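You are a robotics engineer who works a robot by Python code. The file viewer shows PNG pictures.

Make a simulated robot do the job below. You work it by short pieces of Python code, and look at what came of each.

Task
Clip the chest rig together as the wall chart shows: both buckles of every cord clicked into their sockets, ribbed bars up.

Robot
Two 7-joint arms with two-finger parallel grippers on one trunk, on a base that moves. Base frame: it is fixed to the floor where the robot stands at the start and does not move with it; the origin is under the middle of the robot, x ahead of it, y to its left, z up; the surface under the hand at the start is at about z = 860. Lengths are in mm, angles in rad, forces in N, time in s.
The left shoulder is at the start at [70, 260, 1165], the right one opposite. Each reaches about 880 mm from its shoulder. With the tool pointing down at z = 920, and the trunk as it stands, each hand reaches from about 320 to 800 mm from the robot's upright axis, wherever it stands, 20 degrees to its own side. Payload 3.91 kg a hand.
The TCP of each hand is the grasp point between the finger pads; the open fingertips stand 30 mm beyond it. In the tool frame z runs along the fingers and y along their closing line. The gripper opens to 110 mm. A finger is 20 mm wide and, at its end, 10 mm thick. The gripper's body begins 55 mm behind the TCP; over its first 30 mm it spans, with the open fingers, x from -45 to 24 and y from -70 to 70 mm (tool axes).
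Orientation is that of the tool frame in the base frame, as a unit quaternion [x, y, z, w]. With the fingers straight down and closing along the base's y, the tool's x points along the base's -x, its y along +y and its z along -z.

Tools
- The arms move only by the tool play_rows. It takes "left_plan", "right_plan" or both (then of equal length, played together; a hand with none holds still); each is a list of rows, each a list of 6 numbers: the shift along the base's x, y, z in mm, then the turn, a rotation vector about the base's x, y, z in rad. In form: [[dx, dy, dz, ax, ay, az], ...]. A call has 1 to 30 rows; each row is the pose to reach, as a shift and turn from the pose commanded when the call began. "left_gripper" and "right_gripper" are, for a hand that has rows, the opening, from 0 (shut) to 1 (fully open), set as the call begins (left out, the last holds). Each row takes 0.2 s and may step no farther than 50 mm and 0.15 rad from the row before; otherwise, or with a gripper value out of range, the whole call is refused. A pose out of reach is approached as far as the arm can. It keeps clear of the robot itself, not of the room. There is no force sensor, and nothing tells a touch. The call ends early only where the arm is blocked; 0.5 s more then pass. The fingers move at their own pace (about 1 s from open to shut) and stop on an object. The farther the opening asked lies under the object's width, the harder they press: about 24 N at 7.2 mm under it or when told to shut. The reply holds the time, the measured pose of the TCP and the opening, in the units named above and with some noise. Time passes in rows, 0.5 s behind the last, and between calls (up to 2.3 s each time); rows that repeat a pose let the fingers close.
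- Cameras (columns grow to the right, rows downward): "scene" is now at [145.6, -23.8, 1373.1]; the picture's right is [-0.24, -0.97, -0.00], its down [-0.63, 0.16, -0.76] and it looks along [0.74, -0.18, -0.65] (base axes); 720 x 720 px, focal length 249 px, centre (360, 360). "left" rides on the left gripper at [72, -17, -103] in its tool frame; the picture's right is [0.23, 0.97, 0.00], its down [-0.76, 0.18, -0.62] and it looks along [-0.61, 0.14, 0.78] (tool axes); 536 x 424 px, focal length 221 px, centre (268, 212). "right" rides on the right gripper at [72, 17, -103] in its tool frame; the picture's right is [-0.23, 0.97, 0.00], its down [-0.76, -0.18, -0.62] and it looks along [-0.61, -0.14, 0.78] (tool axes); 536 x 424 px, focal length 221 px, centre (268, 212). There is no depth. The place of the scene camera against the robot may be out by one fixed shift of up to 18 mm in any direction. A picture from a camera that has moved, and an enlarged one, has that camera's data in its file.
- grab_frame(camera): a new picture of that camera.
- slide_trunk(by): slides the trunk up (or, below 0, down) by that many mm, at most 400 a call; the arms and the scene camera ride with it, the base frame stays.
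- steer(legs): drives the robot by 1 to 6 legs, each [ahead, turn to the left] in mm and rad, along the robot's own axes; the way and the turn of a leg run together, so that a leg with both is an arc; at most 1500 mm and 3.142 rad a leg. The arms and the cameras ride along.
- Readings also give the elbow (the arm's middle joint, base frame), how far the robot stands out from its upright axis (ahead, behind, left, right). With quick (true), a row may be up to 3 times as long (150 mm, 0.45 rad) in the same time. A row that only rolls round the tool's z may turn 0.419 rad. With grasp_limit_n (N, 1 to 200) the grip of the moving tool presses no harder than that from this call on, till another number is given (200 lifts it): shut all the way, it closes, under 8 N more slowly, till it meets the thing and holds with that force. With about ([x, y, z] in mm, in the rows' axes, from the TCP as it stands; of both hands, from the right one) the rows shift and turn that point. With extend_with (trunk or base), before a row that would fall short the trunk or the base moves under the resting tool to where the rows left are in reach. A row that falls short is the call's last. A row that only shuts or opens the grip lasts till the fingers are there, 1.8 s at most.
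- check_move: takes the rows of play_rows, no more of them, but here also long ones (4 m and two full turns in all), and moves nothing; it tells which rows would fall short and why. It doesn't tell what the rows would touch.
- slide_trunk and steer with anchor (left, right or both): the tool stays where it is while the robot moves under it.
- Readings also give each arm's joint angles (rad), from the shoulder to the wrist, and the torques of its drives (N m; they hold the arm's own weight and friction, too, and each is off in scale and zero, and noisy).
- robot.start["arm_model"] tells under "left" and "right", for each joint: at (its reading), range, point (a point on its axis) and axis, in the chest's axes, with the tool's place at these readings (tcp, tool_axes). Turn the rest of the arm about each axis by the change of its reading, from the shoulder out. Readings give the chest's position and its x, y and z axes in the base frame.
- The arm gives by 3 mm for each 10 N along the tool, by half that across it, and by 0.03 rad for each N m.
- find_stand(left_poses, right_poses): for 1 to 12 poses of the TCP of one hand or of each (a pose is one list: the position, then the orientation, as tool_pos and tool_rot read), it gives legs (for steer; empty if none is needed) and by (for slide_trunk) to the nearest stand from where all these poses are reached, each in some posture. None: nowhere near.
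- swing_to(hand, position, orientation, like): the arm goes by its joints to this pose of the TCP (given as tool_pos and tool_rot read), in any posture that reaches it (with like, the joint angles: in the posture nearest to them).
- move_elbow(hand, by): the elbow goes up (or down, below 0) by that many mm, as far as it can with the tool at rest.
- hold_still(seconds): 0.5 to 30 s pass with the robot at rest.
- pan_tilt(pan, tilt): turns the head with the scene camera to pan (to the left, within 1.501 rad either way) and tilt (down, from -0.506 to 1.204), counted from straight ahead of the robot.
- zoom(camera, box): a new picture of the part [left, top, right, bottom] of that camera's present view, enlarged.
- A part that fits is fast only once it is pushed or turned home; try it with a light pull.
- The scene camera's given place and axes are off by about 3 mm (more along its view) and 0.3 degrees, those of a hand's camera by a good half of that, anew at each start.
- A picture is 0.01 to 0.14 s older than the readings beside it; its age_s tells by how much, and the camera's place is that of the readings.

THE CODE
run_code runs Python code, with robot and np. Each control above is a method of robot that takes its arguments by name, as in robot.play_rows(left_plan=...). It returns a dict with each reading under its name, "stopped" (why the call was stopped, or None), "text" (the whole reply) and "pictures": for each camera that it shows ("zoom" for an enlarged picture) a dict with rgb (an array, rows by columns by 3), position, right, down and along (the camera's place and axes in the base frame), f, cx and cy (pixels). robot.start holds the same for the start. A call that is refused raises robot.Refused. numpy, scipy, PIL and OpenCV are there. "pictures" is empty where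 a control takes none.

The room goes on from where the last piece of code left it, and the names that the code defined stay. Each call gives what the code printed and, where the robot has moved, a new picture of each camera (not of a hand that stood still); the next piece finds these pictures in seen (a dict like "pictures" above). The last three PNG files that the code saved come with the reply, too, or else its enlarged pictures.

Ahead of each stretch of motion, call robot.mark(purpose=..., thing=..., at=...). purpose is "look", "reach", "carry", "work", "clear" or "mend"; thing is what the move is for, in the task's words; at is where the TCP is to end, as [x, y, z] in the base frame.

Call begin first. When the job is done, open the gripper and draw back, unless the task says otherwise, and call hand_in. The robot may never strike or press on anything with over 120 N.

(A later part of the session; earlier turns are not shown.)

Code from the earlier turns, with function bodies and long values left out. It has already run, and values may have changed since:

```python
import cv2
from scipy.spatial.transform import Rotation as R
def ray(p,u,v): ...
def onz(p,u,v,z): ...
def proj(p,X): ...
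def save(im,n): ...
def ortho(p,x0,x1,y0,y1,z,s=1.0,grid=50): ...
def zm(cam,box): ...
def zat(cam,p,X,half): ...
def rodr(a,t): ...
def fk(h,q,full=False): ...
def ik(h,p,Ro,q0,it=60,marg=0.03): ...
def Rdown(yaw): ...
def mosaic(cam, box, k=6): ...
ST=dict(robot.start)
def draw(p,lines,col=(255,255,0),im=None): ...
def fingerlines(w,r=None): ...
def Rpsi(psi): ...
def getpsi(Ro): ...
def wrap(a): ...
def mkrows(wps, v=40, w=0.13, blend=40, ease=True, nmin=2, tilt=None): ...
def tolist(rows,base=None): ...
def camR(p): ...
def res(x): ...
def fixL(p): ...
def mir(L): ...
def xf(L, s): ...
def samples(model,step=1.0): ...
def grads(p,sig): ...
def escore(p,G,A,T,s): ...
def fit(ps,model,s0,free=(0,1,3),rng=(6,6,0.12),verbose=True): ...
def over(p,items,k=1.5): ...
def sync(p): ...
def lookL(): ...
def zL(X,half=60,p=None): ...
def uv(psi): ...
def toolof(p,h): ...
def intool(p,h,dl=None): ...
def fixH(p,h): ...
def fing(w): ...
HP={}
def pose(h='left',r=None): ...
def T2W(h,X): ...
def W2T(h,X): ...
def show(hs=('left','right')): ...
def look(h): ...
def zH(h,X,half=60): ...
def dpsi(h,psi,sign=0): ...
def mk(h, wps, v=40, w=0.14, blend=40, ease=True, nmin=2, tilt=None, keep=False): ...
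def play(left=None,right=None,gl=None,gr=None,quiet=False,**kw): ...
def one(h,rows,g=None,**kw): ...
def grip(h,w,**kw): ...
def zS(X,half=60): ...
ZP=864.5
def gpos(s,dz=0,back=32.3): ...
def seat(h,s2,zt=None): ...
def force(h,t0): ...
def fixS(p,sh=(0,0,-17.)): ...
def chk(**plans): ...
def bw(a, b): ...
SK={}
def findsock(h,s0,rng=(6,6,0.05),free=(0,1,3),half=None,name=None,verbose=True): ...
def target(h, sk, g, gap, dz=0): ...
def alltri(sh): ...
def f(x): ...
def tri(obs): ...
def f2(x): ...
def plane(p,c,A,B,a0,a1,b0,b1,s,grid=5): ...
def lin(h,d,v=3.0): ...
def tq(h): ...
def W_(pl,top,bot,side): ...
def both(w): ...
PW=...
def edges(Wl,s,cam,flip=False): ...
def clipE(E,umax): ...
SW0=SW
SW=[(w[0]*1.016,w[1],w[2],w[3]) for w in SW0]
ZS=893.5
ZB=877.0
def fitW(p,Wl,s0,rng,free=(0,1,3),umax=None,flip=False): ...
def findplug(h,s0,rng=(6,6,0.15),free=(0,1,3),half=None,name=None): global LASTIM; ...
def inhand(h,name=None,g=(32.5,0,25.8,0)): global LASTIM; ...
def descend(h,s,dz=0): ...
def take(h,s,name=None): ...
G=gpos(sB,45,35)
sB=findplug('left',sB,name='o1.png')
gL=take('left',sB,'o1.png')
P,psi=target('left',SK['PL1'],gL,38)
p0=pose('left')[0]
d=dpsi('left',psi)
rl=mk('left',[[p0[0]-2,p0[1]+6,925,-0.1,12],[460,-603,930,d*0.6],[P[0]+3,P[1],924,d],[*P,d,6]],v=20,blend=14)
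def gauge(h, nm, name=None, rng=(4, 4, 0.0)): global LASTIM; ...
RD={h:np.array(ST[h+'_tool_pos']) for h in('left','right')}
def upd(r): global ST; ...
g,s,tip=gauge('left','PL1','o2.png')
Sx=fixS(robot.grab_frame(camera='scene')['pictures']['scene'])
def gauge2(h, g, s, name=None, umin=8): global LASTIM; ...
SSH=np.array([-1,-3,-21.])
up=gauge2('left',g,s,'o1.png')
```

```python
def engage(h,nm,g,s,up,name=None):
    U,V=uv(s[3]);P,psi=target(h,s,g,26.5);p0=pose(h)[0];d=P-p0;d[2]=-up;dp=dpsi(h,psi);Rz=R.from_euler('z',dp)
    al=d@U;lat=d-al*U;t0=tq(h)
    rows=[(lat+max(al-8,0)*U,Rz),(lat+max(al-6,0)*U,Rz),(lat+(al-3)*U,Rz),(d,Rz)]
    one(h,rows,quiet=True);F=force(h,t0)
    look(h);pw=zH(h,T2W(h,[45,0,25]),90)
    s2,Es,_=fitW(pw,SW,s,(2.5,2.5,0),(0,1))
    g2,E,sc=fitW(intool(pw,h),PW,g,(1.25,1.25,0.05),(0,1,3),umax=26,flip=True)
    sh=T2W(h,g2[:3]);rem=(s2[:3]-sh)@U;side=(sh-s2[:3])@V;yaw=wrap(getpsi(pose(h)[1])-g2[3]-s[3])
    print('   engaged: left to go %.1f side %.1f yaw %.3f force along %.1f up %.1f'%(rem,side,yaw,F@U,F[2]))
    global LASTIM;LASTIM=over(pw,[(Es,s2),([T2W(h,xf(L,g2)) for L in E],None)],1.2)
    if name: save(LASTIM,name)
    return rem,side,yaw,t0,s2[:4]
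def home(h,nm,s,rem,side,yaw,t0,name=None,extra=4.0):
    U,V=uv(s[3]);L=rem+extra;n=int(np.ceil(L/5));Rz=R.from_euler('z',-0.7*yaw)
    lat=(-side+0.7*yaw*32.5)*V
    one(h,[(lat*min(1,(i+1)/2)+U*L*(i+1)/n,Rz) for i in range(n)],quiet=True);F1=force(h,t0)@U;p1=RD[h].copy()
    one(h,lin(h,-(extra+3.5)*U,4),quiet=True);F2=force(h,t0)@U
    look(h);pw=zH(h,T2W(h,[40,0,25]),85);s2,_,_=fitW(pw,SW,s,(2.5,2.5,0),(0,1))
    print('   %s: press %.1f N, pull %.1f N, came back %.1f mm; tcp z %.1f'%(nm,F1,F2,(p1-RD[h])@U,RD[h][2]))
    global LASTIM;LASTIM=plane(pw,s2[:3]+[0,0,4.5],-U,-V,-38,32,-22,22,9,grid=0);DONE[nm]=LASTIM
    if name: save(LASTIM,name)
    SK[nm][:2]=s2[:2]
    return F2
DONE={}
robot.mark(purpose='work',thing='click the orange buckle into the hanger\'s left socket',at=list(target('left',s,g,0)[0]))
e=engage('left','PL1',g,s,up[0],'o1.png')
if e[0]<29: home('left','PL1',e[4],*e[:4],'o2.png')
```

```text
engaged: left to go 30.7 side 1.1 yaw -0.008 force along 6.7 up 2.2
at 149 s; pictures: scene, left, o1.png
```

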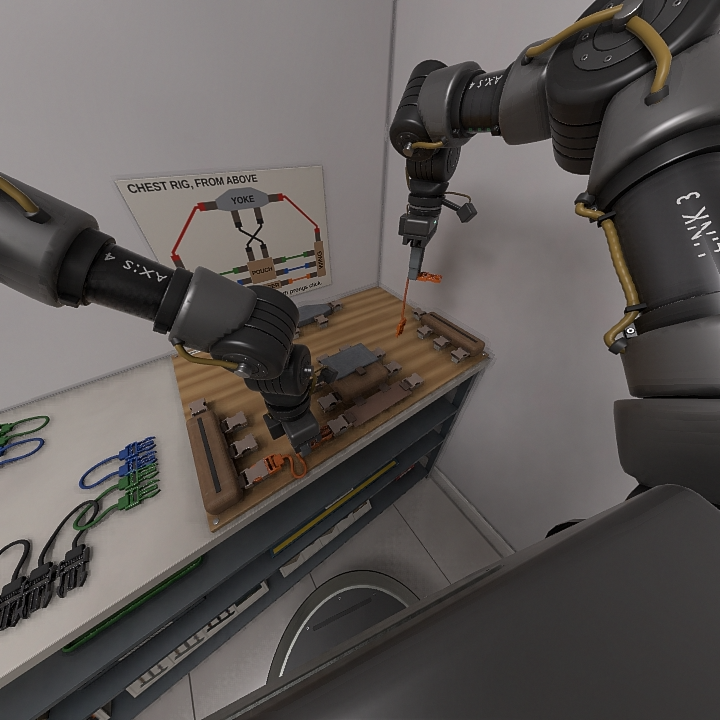

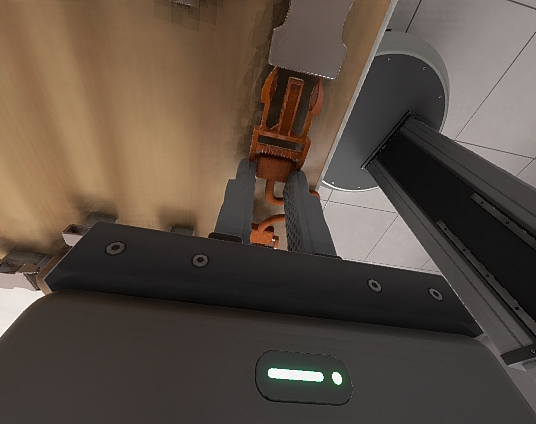

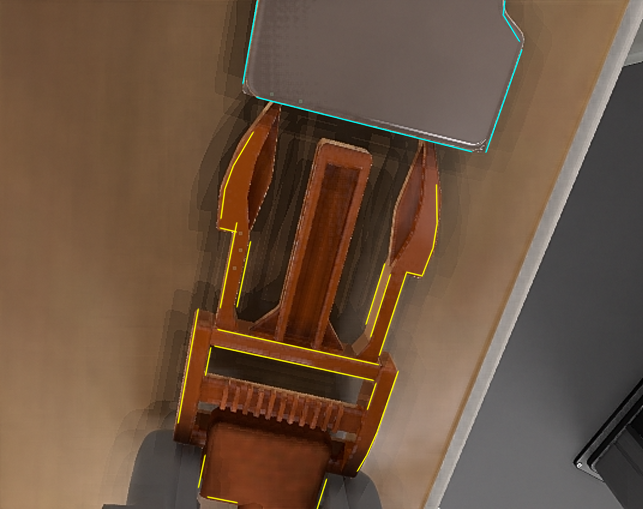

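```python
print(RD['left'],pose('left')[0])
g_,s_,tip=gauge('left','PL1')
up=gauge2('left',g_,s_);im=LASTIM
p=zS(s_[:3]+[0,0,18],14);save(np.hstack([im,p['rgb']]),'o1.png')
```

```text
[ 427.5 -611.7  918.3] [ 427.67 -610.45  918.63]
PL1: g [32.1  -0.08 25.42 -0.02] (1.06) pitch 0.020 | socket [ 423.2 -672.7] (0.73) z by size 893.8 | tip along 0.5 side 1.2 up -0.8 yaw -0.001 | tcp z 918.6/918.3
   scene: socket score 1.08 shift [-2.6 -2.5], prongs up -1.2 (score 0.73, median 0.44)
at 149 s; pictures: o1.png
```

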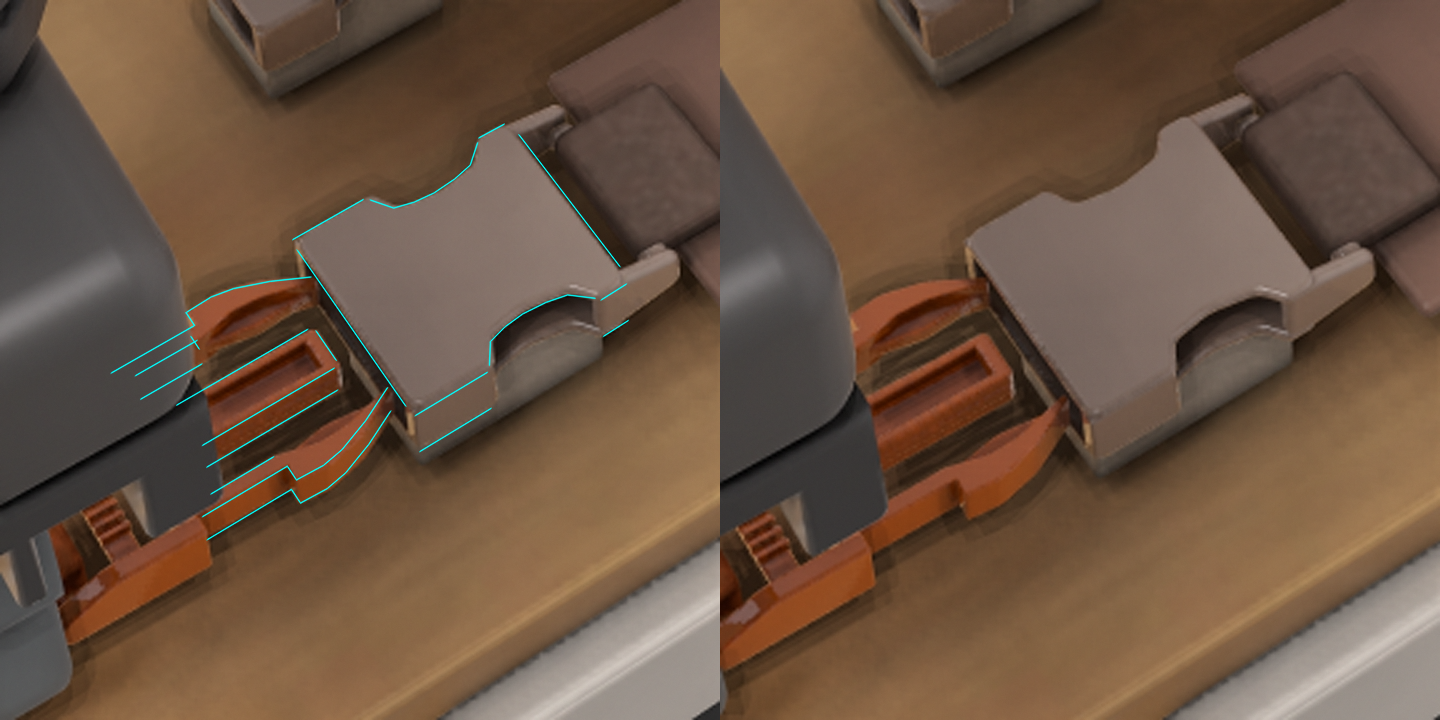

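```python
def status(h,s,g,t0,name=None):
    U,V=uv(s[3]);F=force(h,t0)
    look(h);pw=zH(h,T2W(h,[45,0,25]),90)
    s2,Es,_=fitW(pw,SW,s,(2.5,2.5,0),(0,1))
    g2,E,sc=fitW(intool(pw,h),PW,g,(1.25,1.25,0.05),(0,1,3),umax=26,flip=True)
    sh=T2W(h,g2[:3]);rem=(s2[:3]-sh)@U;side=(sh-s2[:3])@V;yaw=wrap(getpsi(pose(h)[1])-g2[3]-s[3])
    print('   left to go %.1f side %.1f yaw %.3f force along %.1f up %.1f tcp z %.1f/%.1f'%(rem,side,yaw,F@U,F[2],pose(h)[0][2],RD[h][2]))
    global LASTIM;LASTIM=over(pw,[(Es,s2),([T2W(h,xf(L,g2)) for L in E],None)],1.2)
    if name: save(LASTIM,name)
    return rem,side,yaw,t0,s2[:4]
def retry(h,e,g,dz,name=None):
    U,V=uv(e[4][3]);I=R.identity();lat=-e[1]*V*0.7;z=np.array([0,0,dz])
    one(h,[(-3*U+z*.5+lat*.5,I),(-3*U+z+lat,I),(-1*U+z+lat,I),(1*U+z+lat,I)],quiet=True)
    return status(h,e[4],g,e[3],name)
e=retry('left',e,g_,1.6,'o1.png')
if e[0]<29: home('left','PL1',e[4],*e[:4],'o2.png')
```

```text
left to go 25.4 side -0.1 yaw -0.005 force along 0.3 up 2.4 tcp z 920.4/919.2
   PL1: press 8.3 N, pull -4.5 N, came back 0.4 mm; tcp z 918.2
at 152 s; pictures: scene, left, o1.png, o2.png
```

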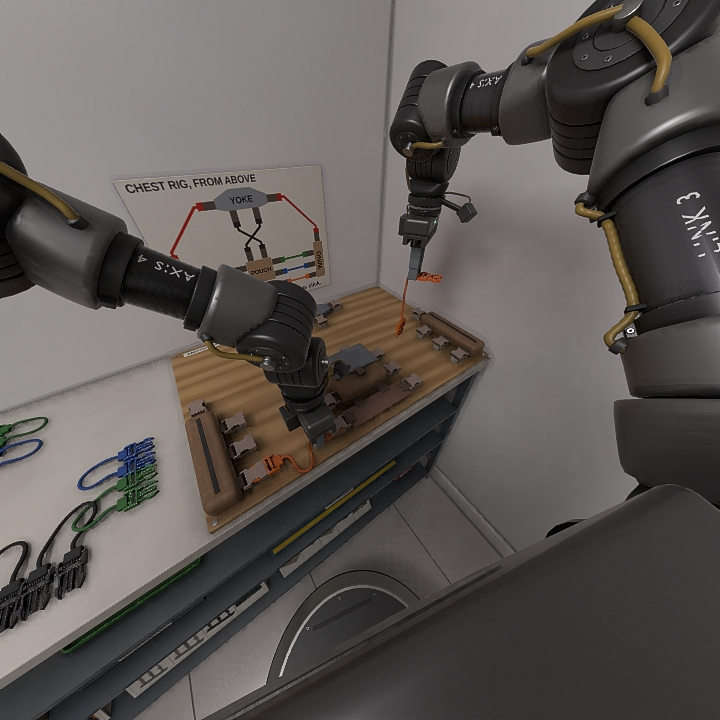

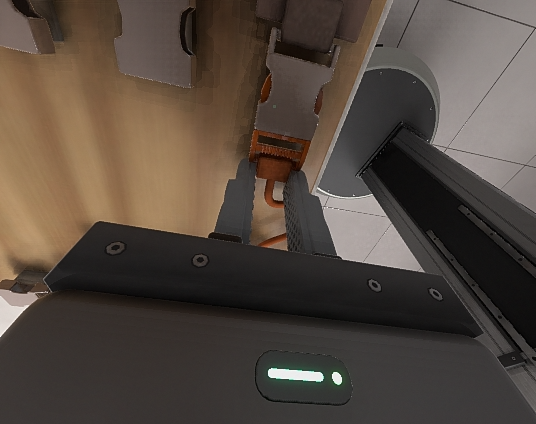

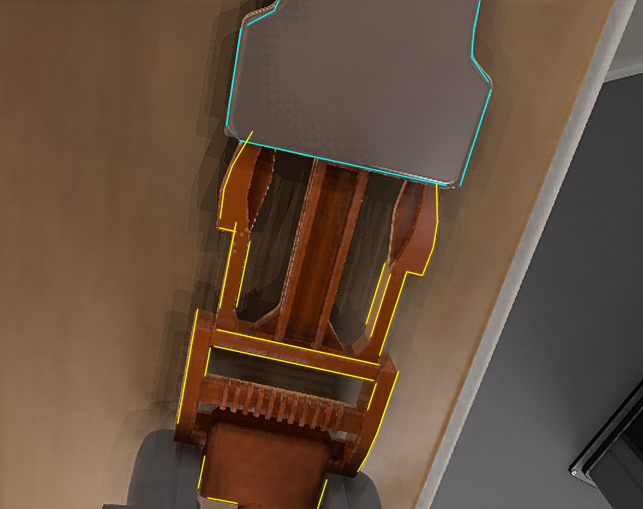

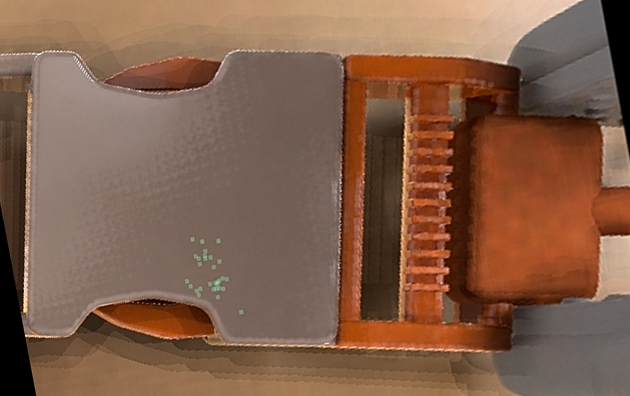

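```python
gR=inhand('right');gR=gR[:4]
robot.mark(purpose='carry',thing='right orange cord to the right wing socket; left hand clears',at=list(target('right',SK['WR1'],gR,36)[0]))
grip('left',29,quiet=True);look('left');look('right')
p0=pose('left')[0]
rl=mk('left',[[p0[0],p0[1]+3,975,0,18],[620,-515,1010,dpsi('left',2.4,+1)]],blend=25,w=0.148)
def lastleg(h,sk,g,psi_d,gap=36,back=10):
    P,psi=target(h,sk,g,gap);U=uv(sk[3])[0];Q=P-back*U
    return [[Q[0],Q[1],Q[2]+16,psi_d,12],[*Q,psi_d,7],[*P,psi_d,4]]
g=np.r_[gR[:2],25.6,gR[3]]
d=dpsi('right',SK['WR1'][3]+g[3])
rr=mk('right',[[535,-995,1090,0,15],[529,-998,1075,0,4],[488,-1012,1058,0.1,12],[448,-1012,1027,0.35,15],[415,-995,972,d*0.85,18]]+lastleg('right',SK['WR1'],g,d),blend=[12,12,12,12,12,8,4])
if chk(left=rl,right=rr): play(rl,rr)
g,s,tip=gauge('right','WR1','o1.png');up=gauge2('right',g,s,'o2.png')
save(zm('scene',[230,400,350,520])['rgb'],'o3.png')
```

```text
right in hand [31.483 -0.476 26.879  0.   ] score 0.98 | with pitch: z 26.8 pitch -0.010 score 0.99
32 every row is in reach
t 161.1
L [ 621.2 -514.9 1010.2] psi 2.399 tilt [0.004 0.009] w 29.1 q [ 2.05  0.22 -2.04  1.55 -1.23  0.48  2.43] tq [25.2  2.4  4.7 -5.5 -0.5 -0.4 -0.1] elb [ 531. -290. 1326.]
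R [ 408.3 -997.9  919.9] psi -1.619 tilt [-0.001  0.004] w 20.8 q [ 2.01  0.85 -2.22  1.83 -1.2   0.2   0.67] tq [18.  -4.9  7.  -1.  -0.   0.  -0.1] elb [  194. -1072.  1260.]
WR1: g [31.89  0.04 25.62  0.  ] (1.04) pitch -0.021 | socket [  408.4 -1064.9] (0.76) z by size 893.6 | tip along -4.9 side -3.3 up 0.8 yaw -0.012 | tcp z 919.7/919.9
   scene: socket score 0.38 shift [-1.6 -5.6], prongs up 0.7 (score 0.46, median 0.26)
at 161 s; pictures: scene, right, left, o1.png, o2.png, o3.png
```

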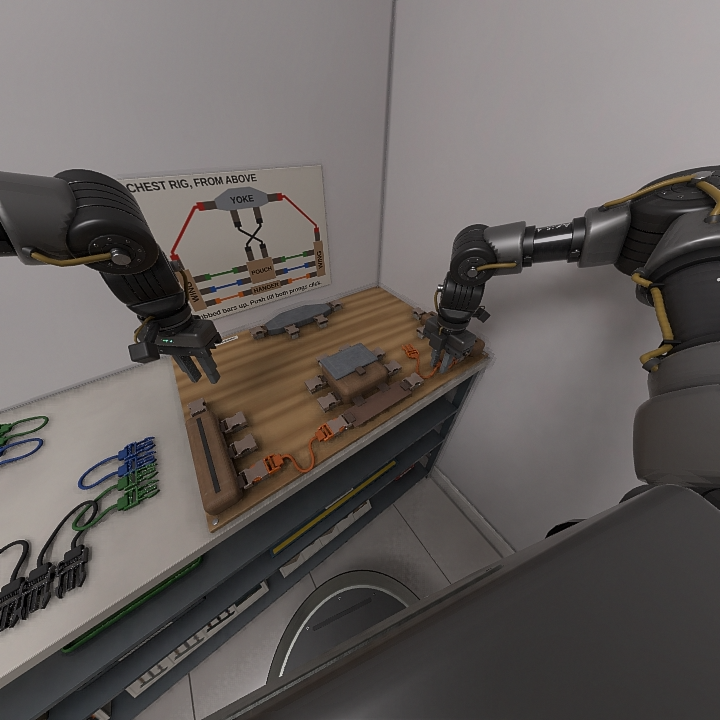

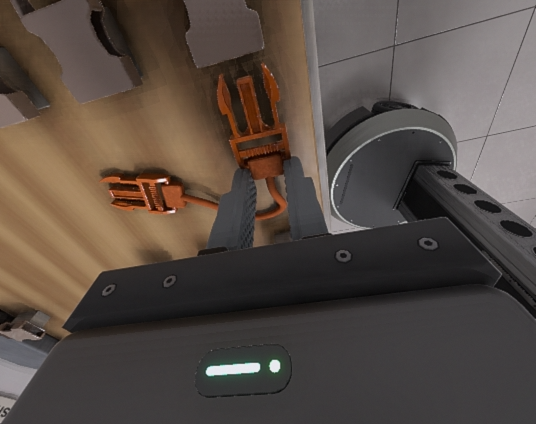

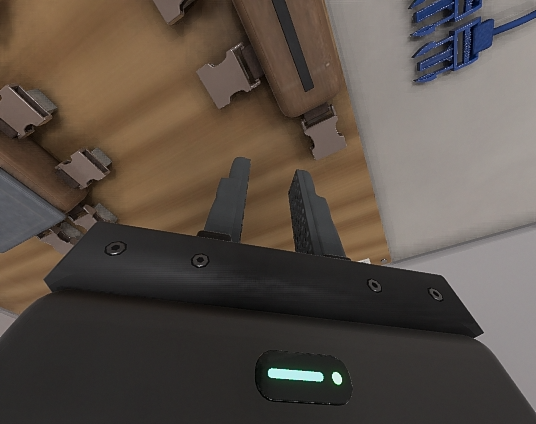

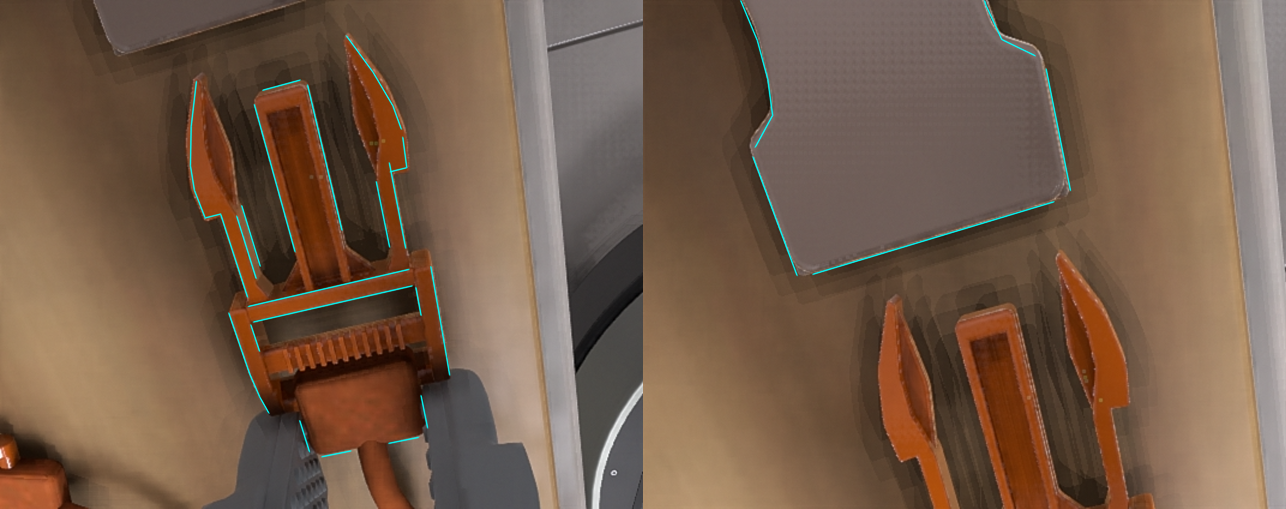

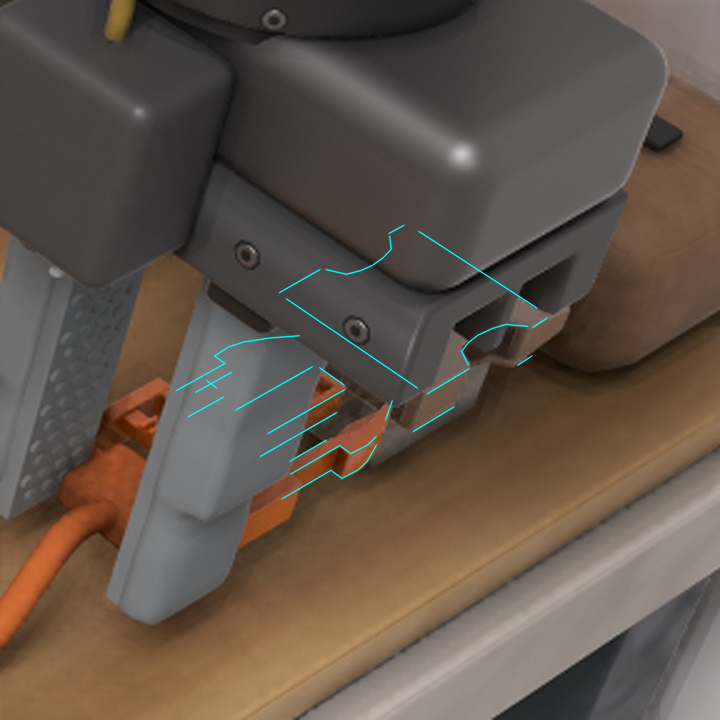

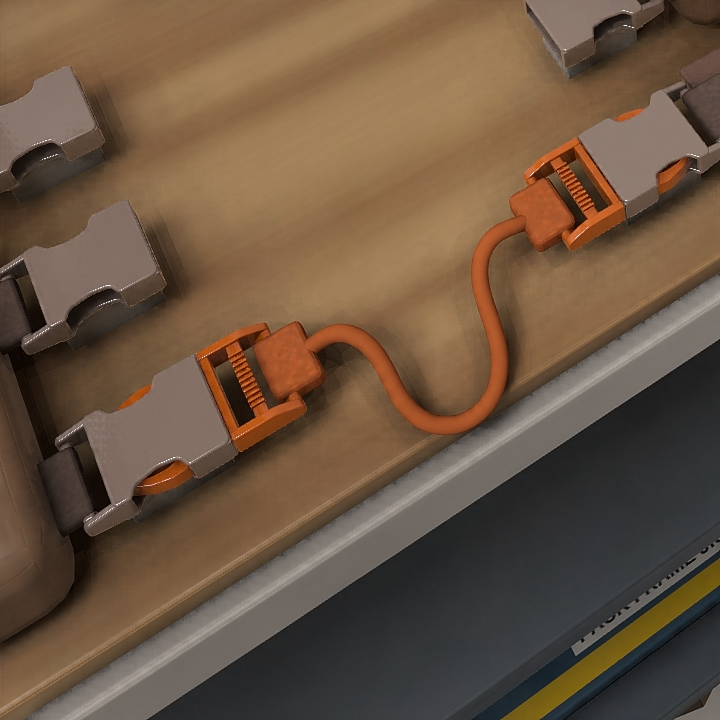

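```python
def engage(h,nm,g,s,up,name=None):
    U,V=uv(s[3]);P,psi=target(h,s,g,26.5);p0=pose(h)[0];d=P-p0;d[2]=-up;dp=dpsi(h,psi);Rz=R.from_euler('z',dp)
    al=d@U;lat=d-al*U;t0=tq(h)
    rows=[(lat+max(al-8.5,0)*U,Rz),(lat+max(al-6.5,0)*U,Rz),(lat+(al-3.2)*U,Rz),(d,Rz)]
    one(h,rows,quiet=True)
    return status(h,s,g,t0,name)
robot.mark(purpose='work',thing='click the orange buckle into the right wing socket',at=list(target('right',s,g,0)[0]))
e=engage('right','WR1',g,s,0.4,'o1.png')
if e[0]<29: home('right','WR1',e[4],*e[:4],'o2.png')
```

```text
left to go 27.1 side 1.0 yaw 0.003 force along 0.7 up 1.1 tcp z 918.4/918.1
   WR1: press 8.3 N, pull -6.2 N, came back 0.4 mm; tcp z 919.8
at 165 s; pictures: scene, right, o1.png, o2.png
```

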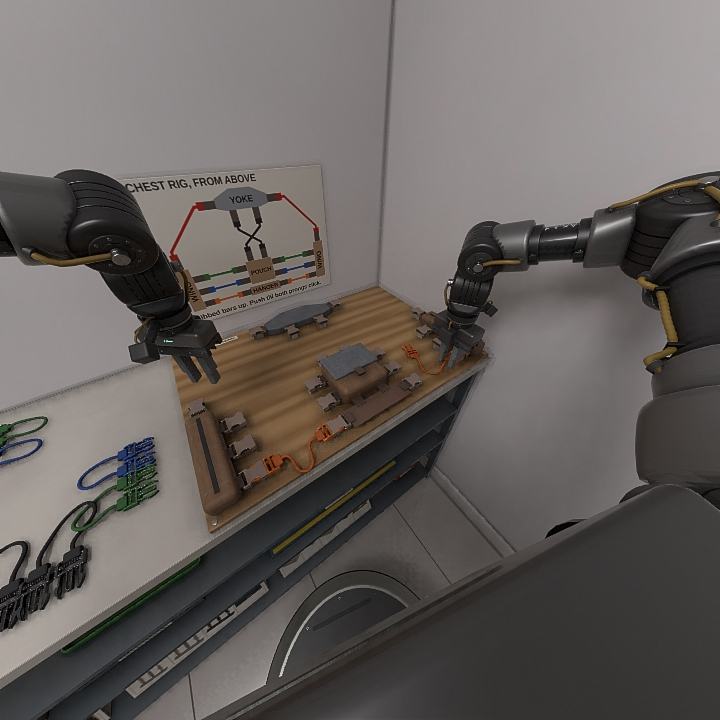

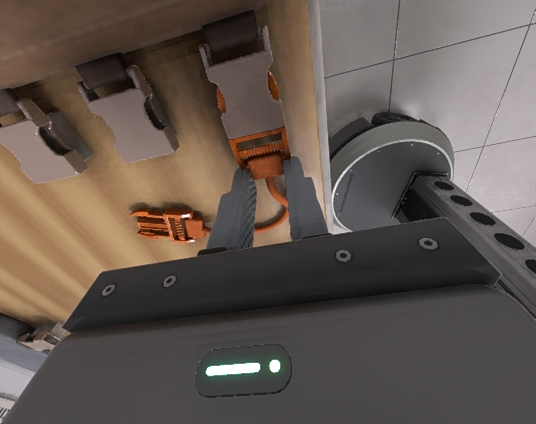

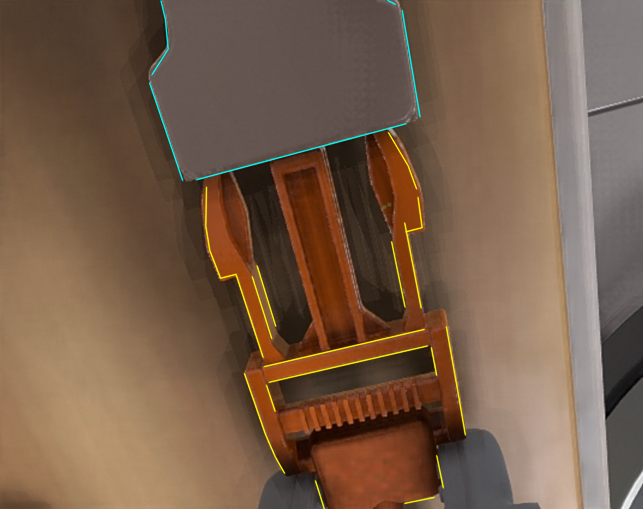

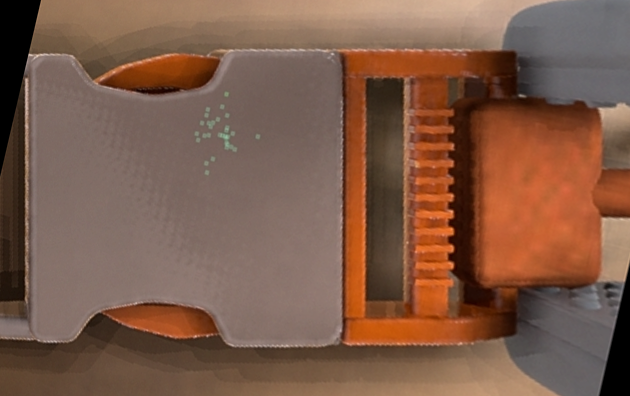

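```python
def guess(h,rear,tip,z):
    a=onz(HP[h],*rear,z+3);b=onz(HP[h],*tip,z+3);d=b-a;psi=np.arctan2(d[1],d[0]);print('length',np.linalg.norm(d))
    return np.r_[((a+b)/2)[:2],z,psi]
def tonext(h,sB,sign=0,up=950,g=29,other=None):
    grip(h,g,quiet=True);look(h)
    p0,R0=pose(h);G=gpos(sB,45,35);d=dpsi(h,sB[3],sign);b=p0-3*R0[:,0]
    rows=mk(h,[[b[0],b[1],max(up,G[2]),0,18],[*G[:2],max(up,G[2]),d],[*G,d]] if up>G[2]+3 else [[b[0],b[1],G[2],0,18],[*G,d]],blend=18)
    k={h:rows}
    if other:k.update(other)
    assert chk(**k)
    play(**k);look(h)
sB=findplug('right',guess('right',(208,228),(134,224),ZB),rng=(8,8,0.2),name='o1.png')
robot.mark(purpose='reach',thing='second buckle of the right orange cord',at=list(gpos(sB)))
tonext('right',sB)
sB=findplug('right',sB,name='o2.png')
```

```text
length 62.6384467907523
buckle [  507.555 -1001.152   877.       -0.376] score 0.96 | free: z 877.0 pitch -0.05 roll -0.01 score 1.05
13 every row is in reach
t 168.7
R [ 474.3 -989.2  948.6] psi -0.378 tilt [-0.001  0.004] w 29.2 q [ 2.03  0.66 -2.26  1.6  -1.17  0.34 -0.61] tq [20.1 -5.2  7.  -2.3 -0.1 -0.   0. ] elb [  247. -1035.  1290.]
buckle [ 509.848 -999.678  877.      -0.332] score 1.10 | free: z 877.4 pitch -0.02 roll -0.01 score 1.12
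at 169 s; pictures: scene, right, o1.png, o2.png
```

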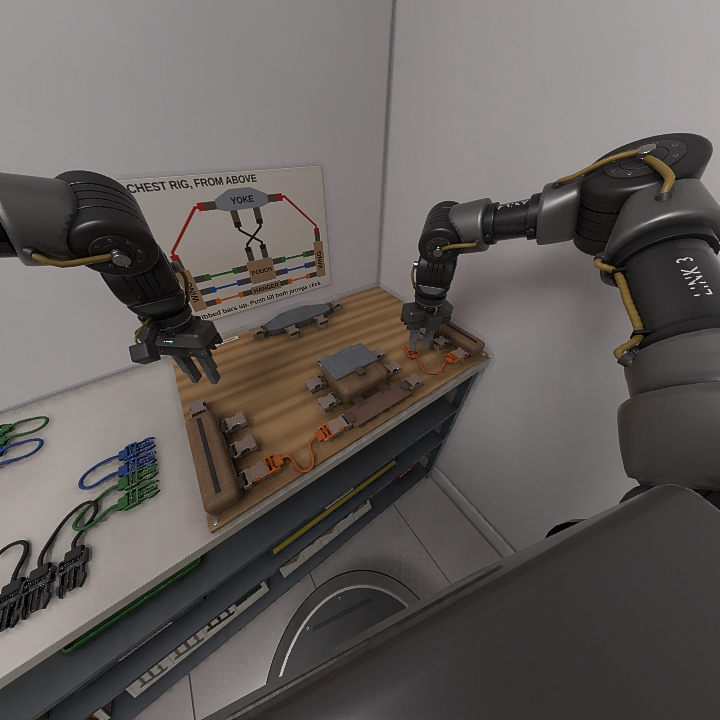

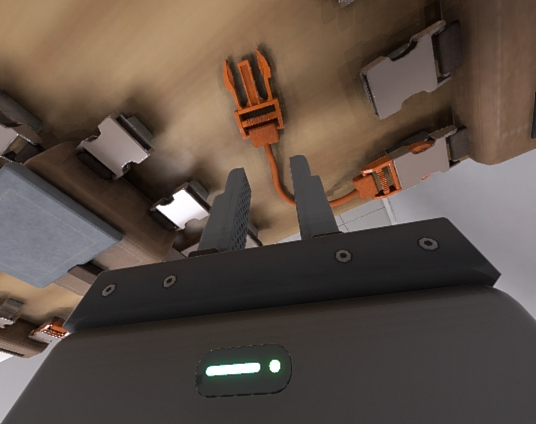

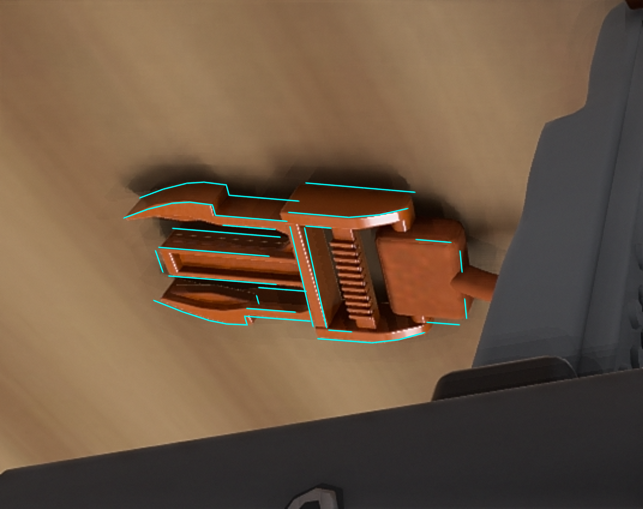

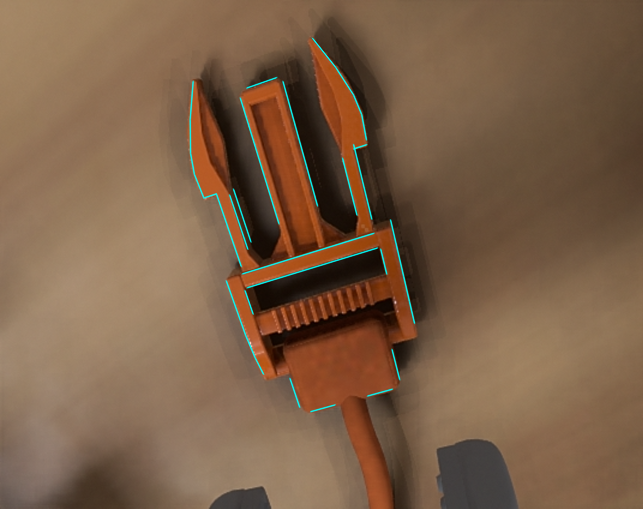

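```python
gR=take('right',sB,'o1.png')
def carryB(h,nm,g,sign=0,via=None,z=930):
    g=np.array(g[:4]);sk=SK[nm];robot.mark(purpose='carry',thing='second buckle of the cord to its socket',at=list(target(h,sk,g,36)[0]))
    p0=pose(h)[0];d=dpsi(h,sk[3]+g[3],sign);LL=lastleg(h,sk,g,d,back=8);Q=np.array(LL[1][:3])
    mid=(p0+Q)/2 if via is None else via
    rows=mk(h,[[p0[0],p0[1],z-6,0.05*d,12],[mid[0],mid[1],z+3,d*0.6],[Q[0],Q[1],Q[2]+9,d,14]]+LL[1:],v=22,blend=[12,20,8,4])
    assert chk(**{h:rows});one(h,rows)
gR[2]=26.0
carryB('right','PR1',gR)
g,s,tip=gauge('right','PR1','o2.png');up=gauge2('right',g,s,'o3.png')
```

```text
at bottom, buckle in tool [33.876  1.821 28.416] dpsi 0.006 z 905.4 score 1.06
gripped w 21.0
right in hand [33.093 -0.055 24.338 -0.009] score 1.14 | with pitch: z 25.1 pitch 0.029 score 1.15
grip z 24.549999999999955
19 every row is in reach
t 175.8
R [ 407.4 -998.   922.6] psi 1.511 tilt [ 0.003 -0.   ] w 21.0 q [ 2.03  0.84 -2.24  1.83 -1.19  0.21 -2.46] tq [17.9 -4.9  7.3 -0.4  0.1  0.  -0. ] elb [  195. -1072.  1264.]
PR1: g [32.82  0.38 25.37  0.01] (1.02) pitch 0.022 | socket [ 412.2 -927.6] (0.62) z by size 892.8 | tip along -6.2 side 2.2 up 2.0 yaw -0.022 | tcp z 921.1/922.6
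   scene: socket score 0.92 shift [-3.4 -3.5], prongs up 1.0 (score 0.80, median 0.37)
at 176 s; pictures: scene, right, o1.png, o2.png, o3.png
```

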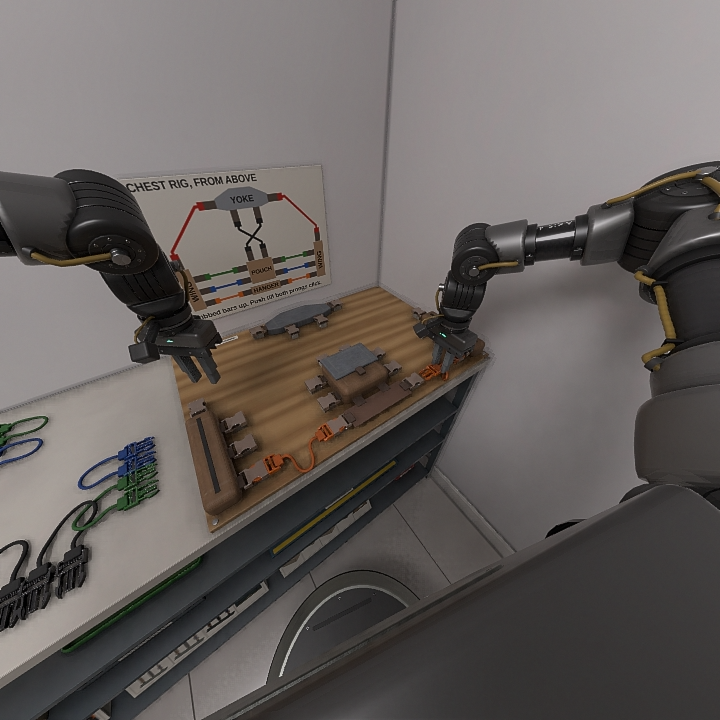

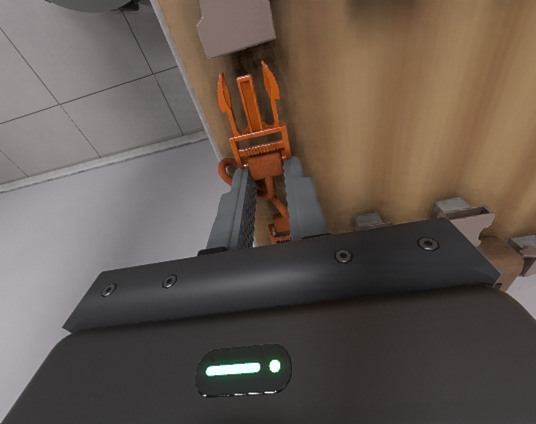

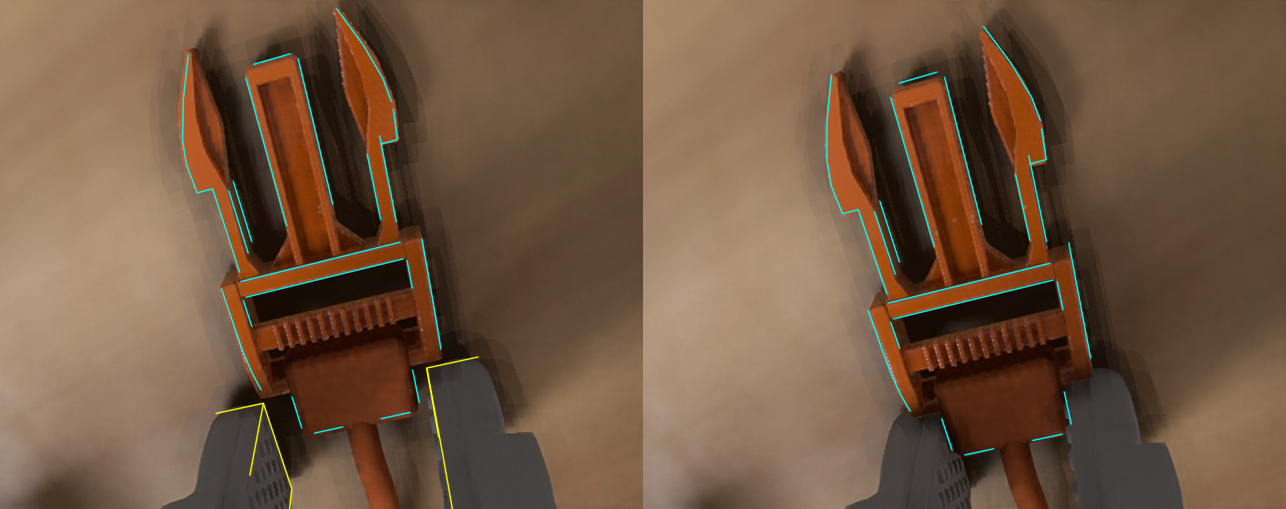

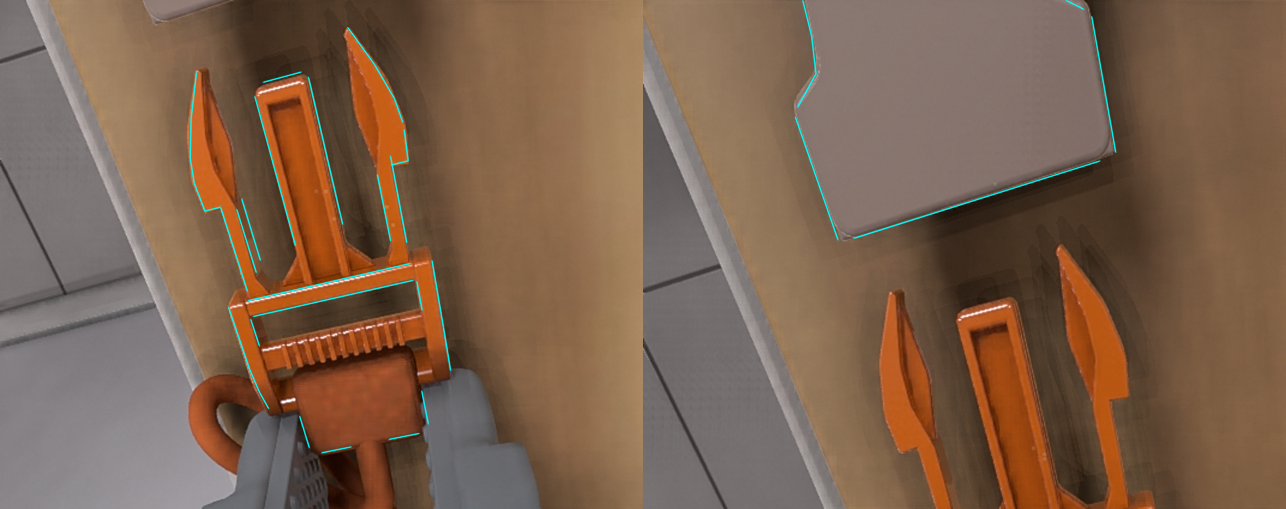

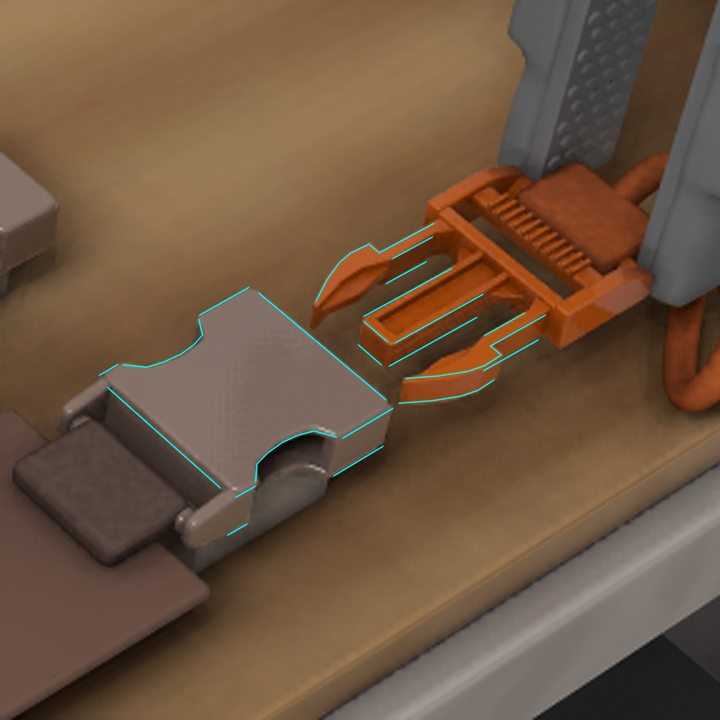

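```python
def seat(h,s2):
    G=gpos(s2,0,32.0);p0=pose(h)[0];d=G-p0
    d[2]=np.clip(d[2]+0.8,-1.5,0.8) if d[2]<0 else min(d[2],0.8)
    one(h,[(d,R.identity())],quiet=True);grip(h,0,quiet=True)
    print('gripped w',ST[h+'_grip_width'])
def click(h,nm,g,s,up):
    robot.mark(purpose='work',thing='click the buckle into its socket',at=list(target(h,s,g,0)[0]))
    e=engage(h,nm,g,s,up);a=LASTIM
    if e[0]<29.2:
        home(h,nm,e[4],*e[:4]);b=cv2.resize(LASTIM,None,fx=a.shape[0]/LASTIM.shape[0],fy=a.shape[0]/LASTIM.shape[0]);save(np.hstack([a,b]),'o1.png')
    else:
        print('BLOCKED');g_,s_,_=gauge(h,nm);gauge2(h,g_,s_);save(a,'o1.png');save(LASTIM,'o2.png')
    return e
e=click('right','PR1',g,s,0.7)
```

```text
left to go 27.1 side -0.5 yaw -0.003 force along -0.2 up -0.3 tcp z 920.7/921.4
   PR1: press 5.6 N, pull -7.9 N, came back 0.3 mm; tcp z 918.7
at 179 s; pictures: scene, right, o1.png
```

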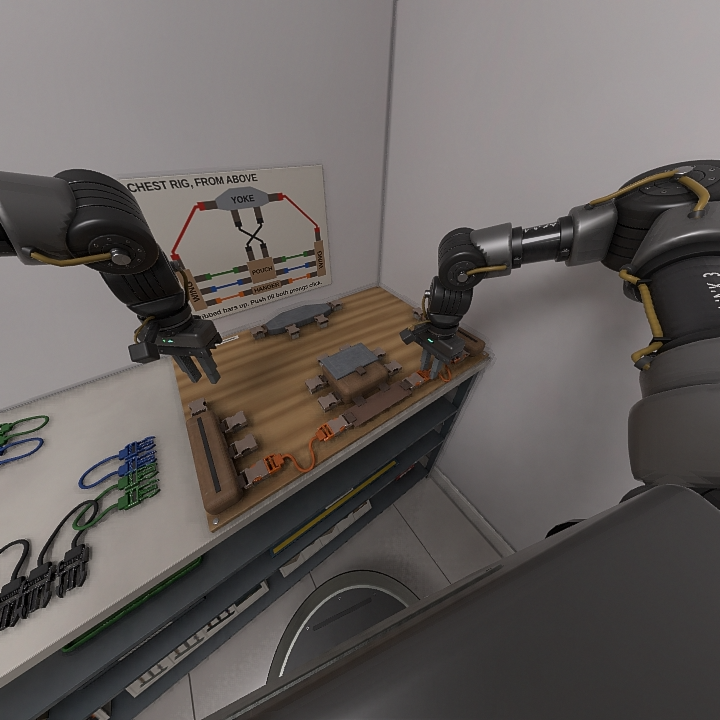

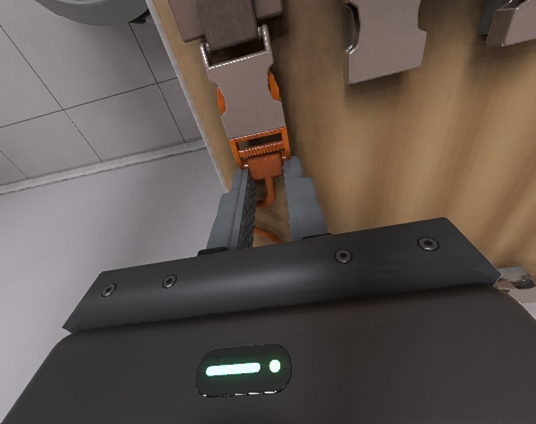

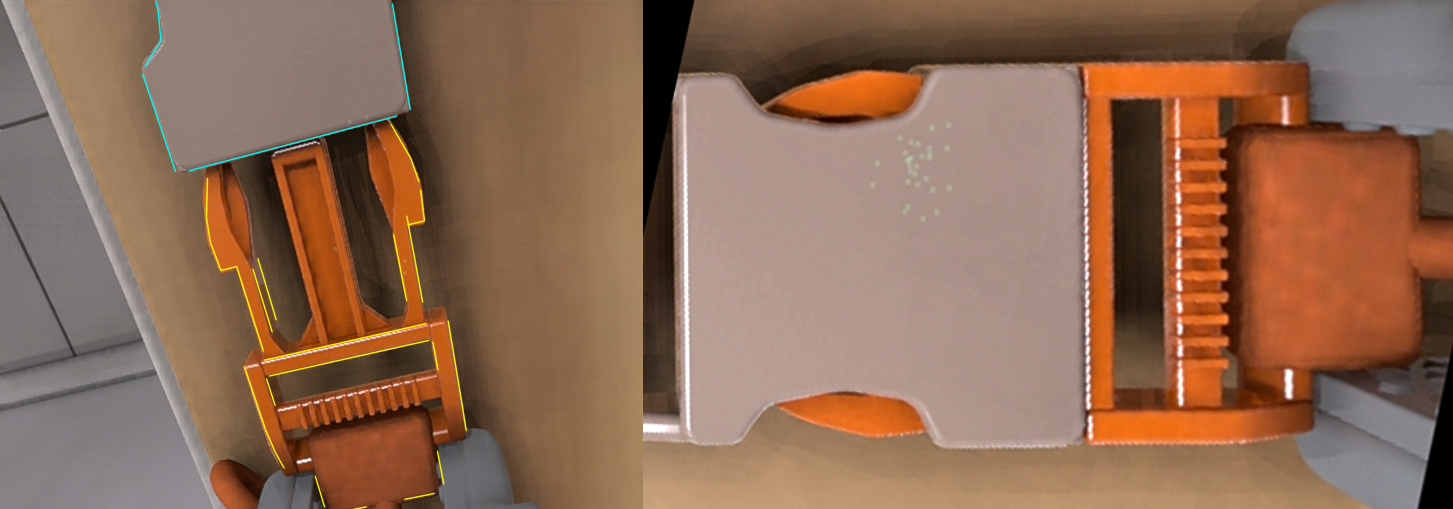

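```python
def base():
    c=np.array(ST['chest position']);a=ST['chest axes'][0];return c[:2],np.arctan2(a[1],a[0])
def L2W(x,y):
    c,th=base();return c+np.array([[np.cos(th),-np.sin(th)],[np.sin(th),np.cos(th)]])@[x,y]
def W2L(x,y,th=None):
    c,t=base();th=t if th is None else th;return np.array([[np.cos(th),np.sin(th)],[-np.sin(th),np.cos(th)]])@(np.array([x,y])-c)
def turn(th):
    r=upd(robot.steer(legs=[[0,float(th-base()[1])]]));print('base',base(),r['stopped'])
    look('left');look('right')
robot.mark(purpose='reach',thing='free buckle of the left black cord',at=[511,-133,891])
grip('right',29,quiet=True);look('right');p0=pose('right')[0];w_=L2W(500,-170)
rr=mk('right',[[p0[0],p0[1]-3,985,0,20],[w_[0],w_[1],1010,dpsi('right',1.13+base()[1])]],blend=25)
if chk(right=rr): play(right=rr)
turn(0.4);show()
```

```text
10 every row is in reach
t 182.9
R [ 473.6 -784.7 1008.3] psi 0.830 tilt [-0.002 -0.001] w 29.3 q [ 2.09  0.39 -2.    1.88 -1.22  0.39 -1.24] tq [20.6 -0.3  6.9 -1.8  0.  -0.  -0. ] elb [ 306. -949. 1333.]
base (array([  46.4, -475.1]), np.float64(0.3983526704988826)) None
L [ 511.6 -133.3 1010.8] psi 3.099 tilt [0.003 0.005] w 29.1 q [ 2.05  0.22 -2.04  1.55 -1.23  0.48  2.43] tq [25.6  1.9  4.3 -5.1 -0.4 -0.3 -0.1] elb [ 300.  -24. 1325.]
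R [ 573.8 -435.4 1009.1] psi 1.531 tilt [-0.001  0.   ] w 29.3 q [ 2.09  0.39 -2.    1.88 -1.22  0.39 -1.24] tq [19.2 -1.2  7.1 -2.3  0.1 -0.   0. ] elb [ 553. -670. 1334.]
at 185 s; pictures: scene, right, left
```

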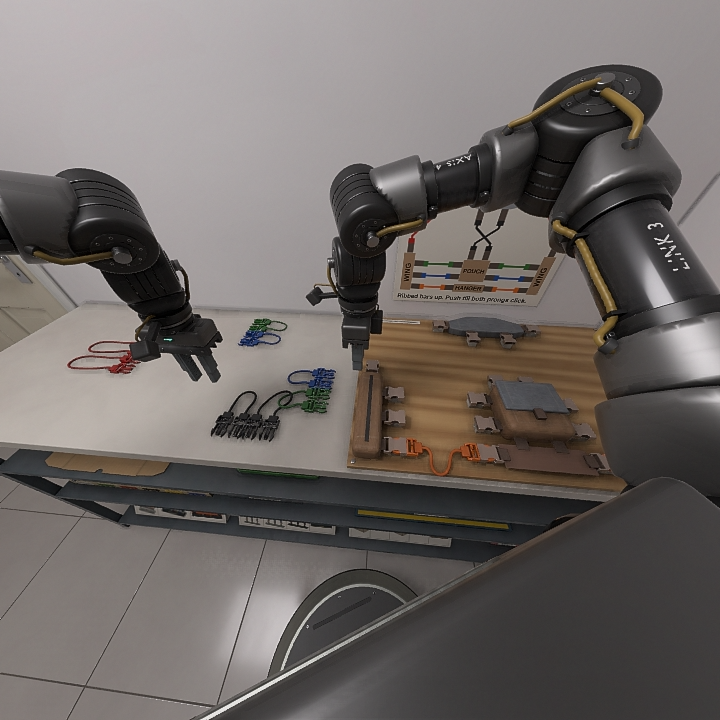

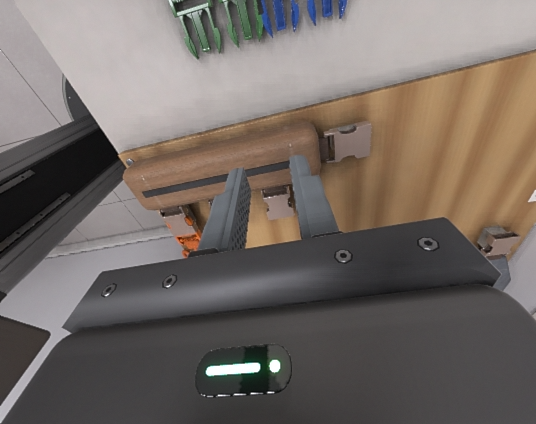

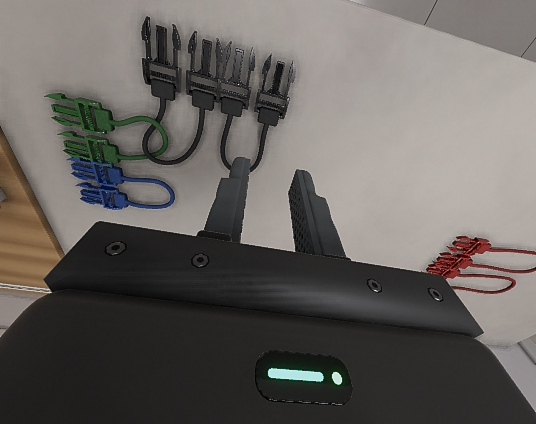

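```python
sK=findplug('left',[480,-133,ZP,3.10]);a=LASTIM
sBR=findplug('left',[474,-242,ZP,3.10]);b=LASTIM
sGL=findplug('left',[537,-330,ZP,-1.61]);c=LASTIM
sB2=findplug('left',[645,-334,ZP,-1.61]);d_=LASTIM
save(np.vstack([np.hstack([a,b]),np.hstack([c,d_])]),'o1.png')
def hover(h,s,sign=0,dz=45,via=None,g=28,run=True):
    G=gpos(s,dz,35);d=dpsi(h,s[3],sign)
    rows=mk(h,([[*via,d*0.7]] if via is not None else [])+[[*G,d]],v=35)
    if not run:return rows
    assert chk(**{h:rows});one(h,rows,g,quiet=True);look(h)
hover('left',sK);sK=findplug('left',sK,rng=(4,4,0.05),name='o2.png')
```

```text
buckle [ 481.026 -134.665  864.5      3.084] score 1.02 | free: z 865.8 pitch -0.05 roll -0.01 score 1.07
buckle [ 475.471 -242.348  864.5      3.083] score 0.95 | free: z 867.1 pitch -0.03 roll 0.01 score 1.04
buckle [ 538.696 -331.514  864.5     -1.642] score 0.75 | free: z 865.0 pitch -0.03 roll 0.01 score 0.77
buckle [ 646.707 -336.931  864.5     -1.665] score 0.90 | free: z 864.9 pitch -0.04 roll 0.00 score 0.96
5 every row is in reach
buckle [ 479.869 -135.133  864.5      3.094] score 0.97 | free: z 864.4 pitch -0.05 roll -0.05 score 1.08
at 187 s; pictures: scene, left, o1.png, o2.png
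```

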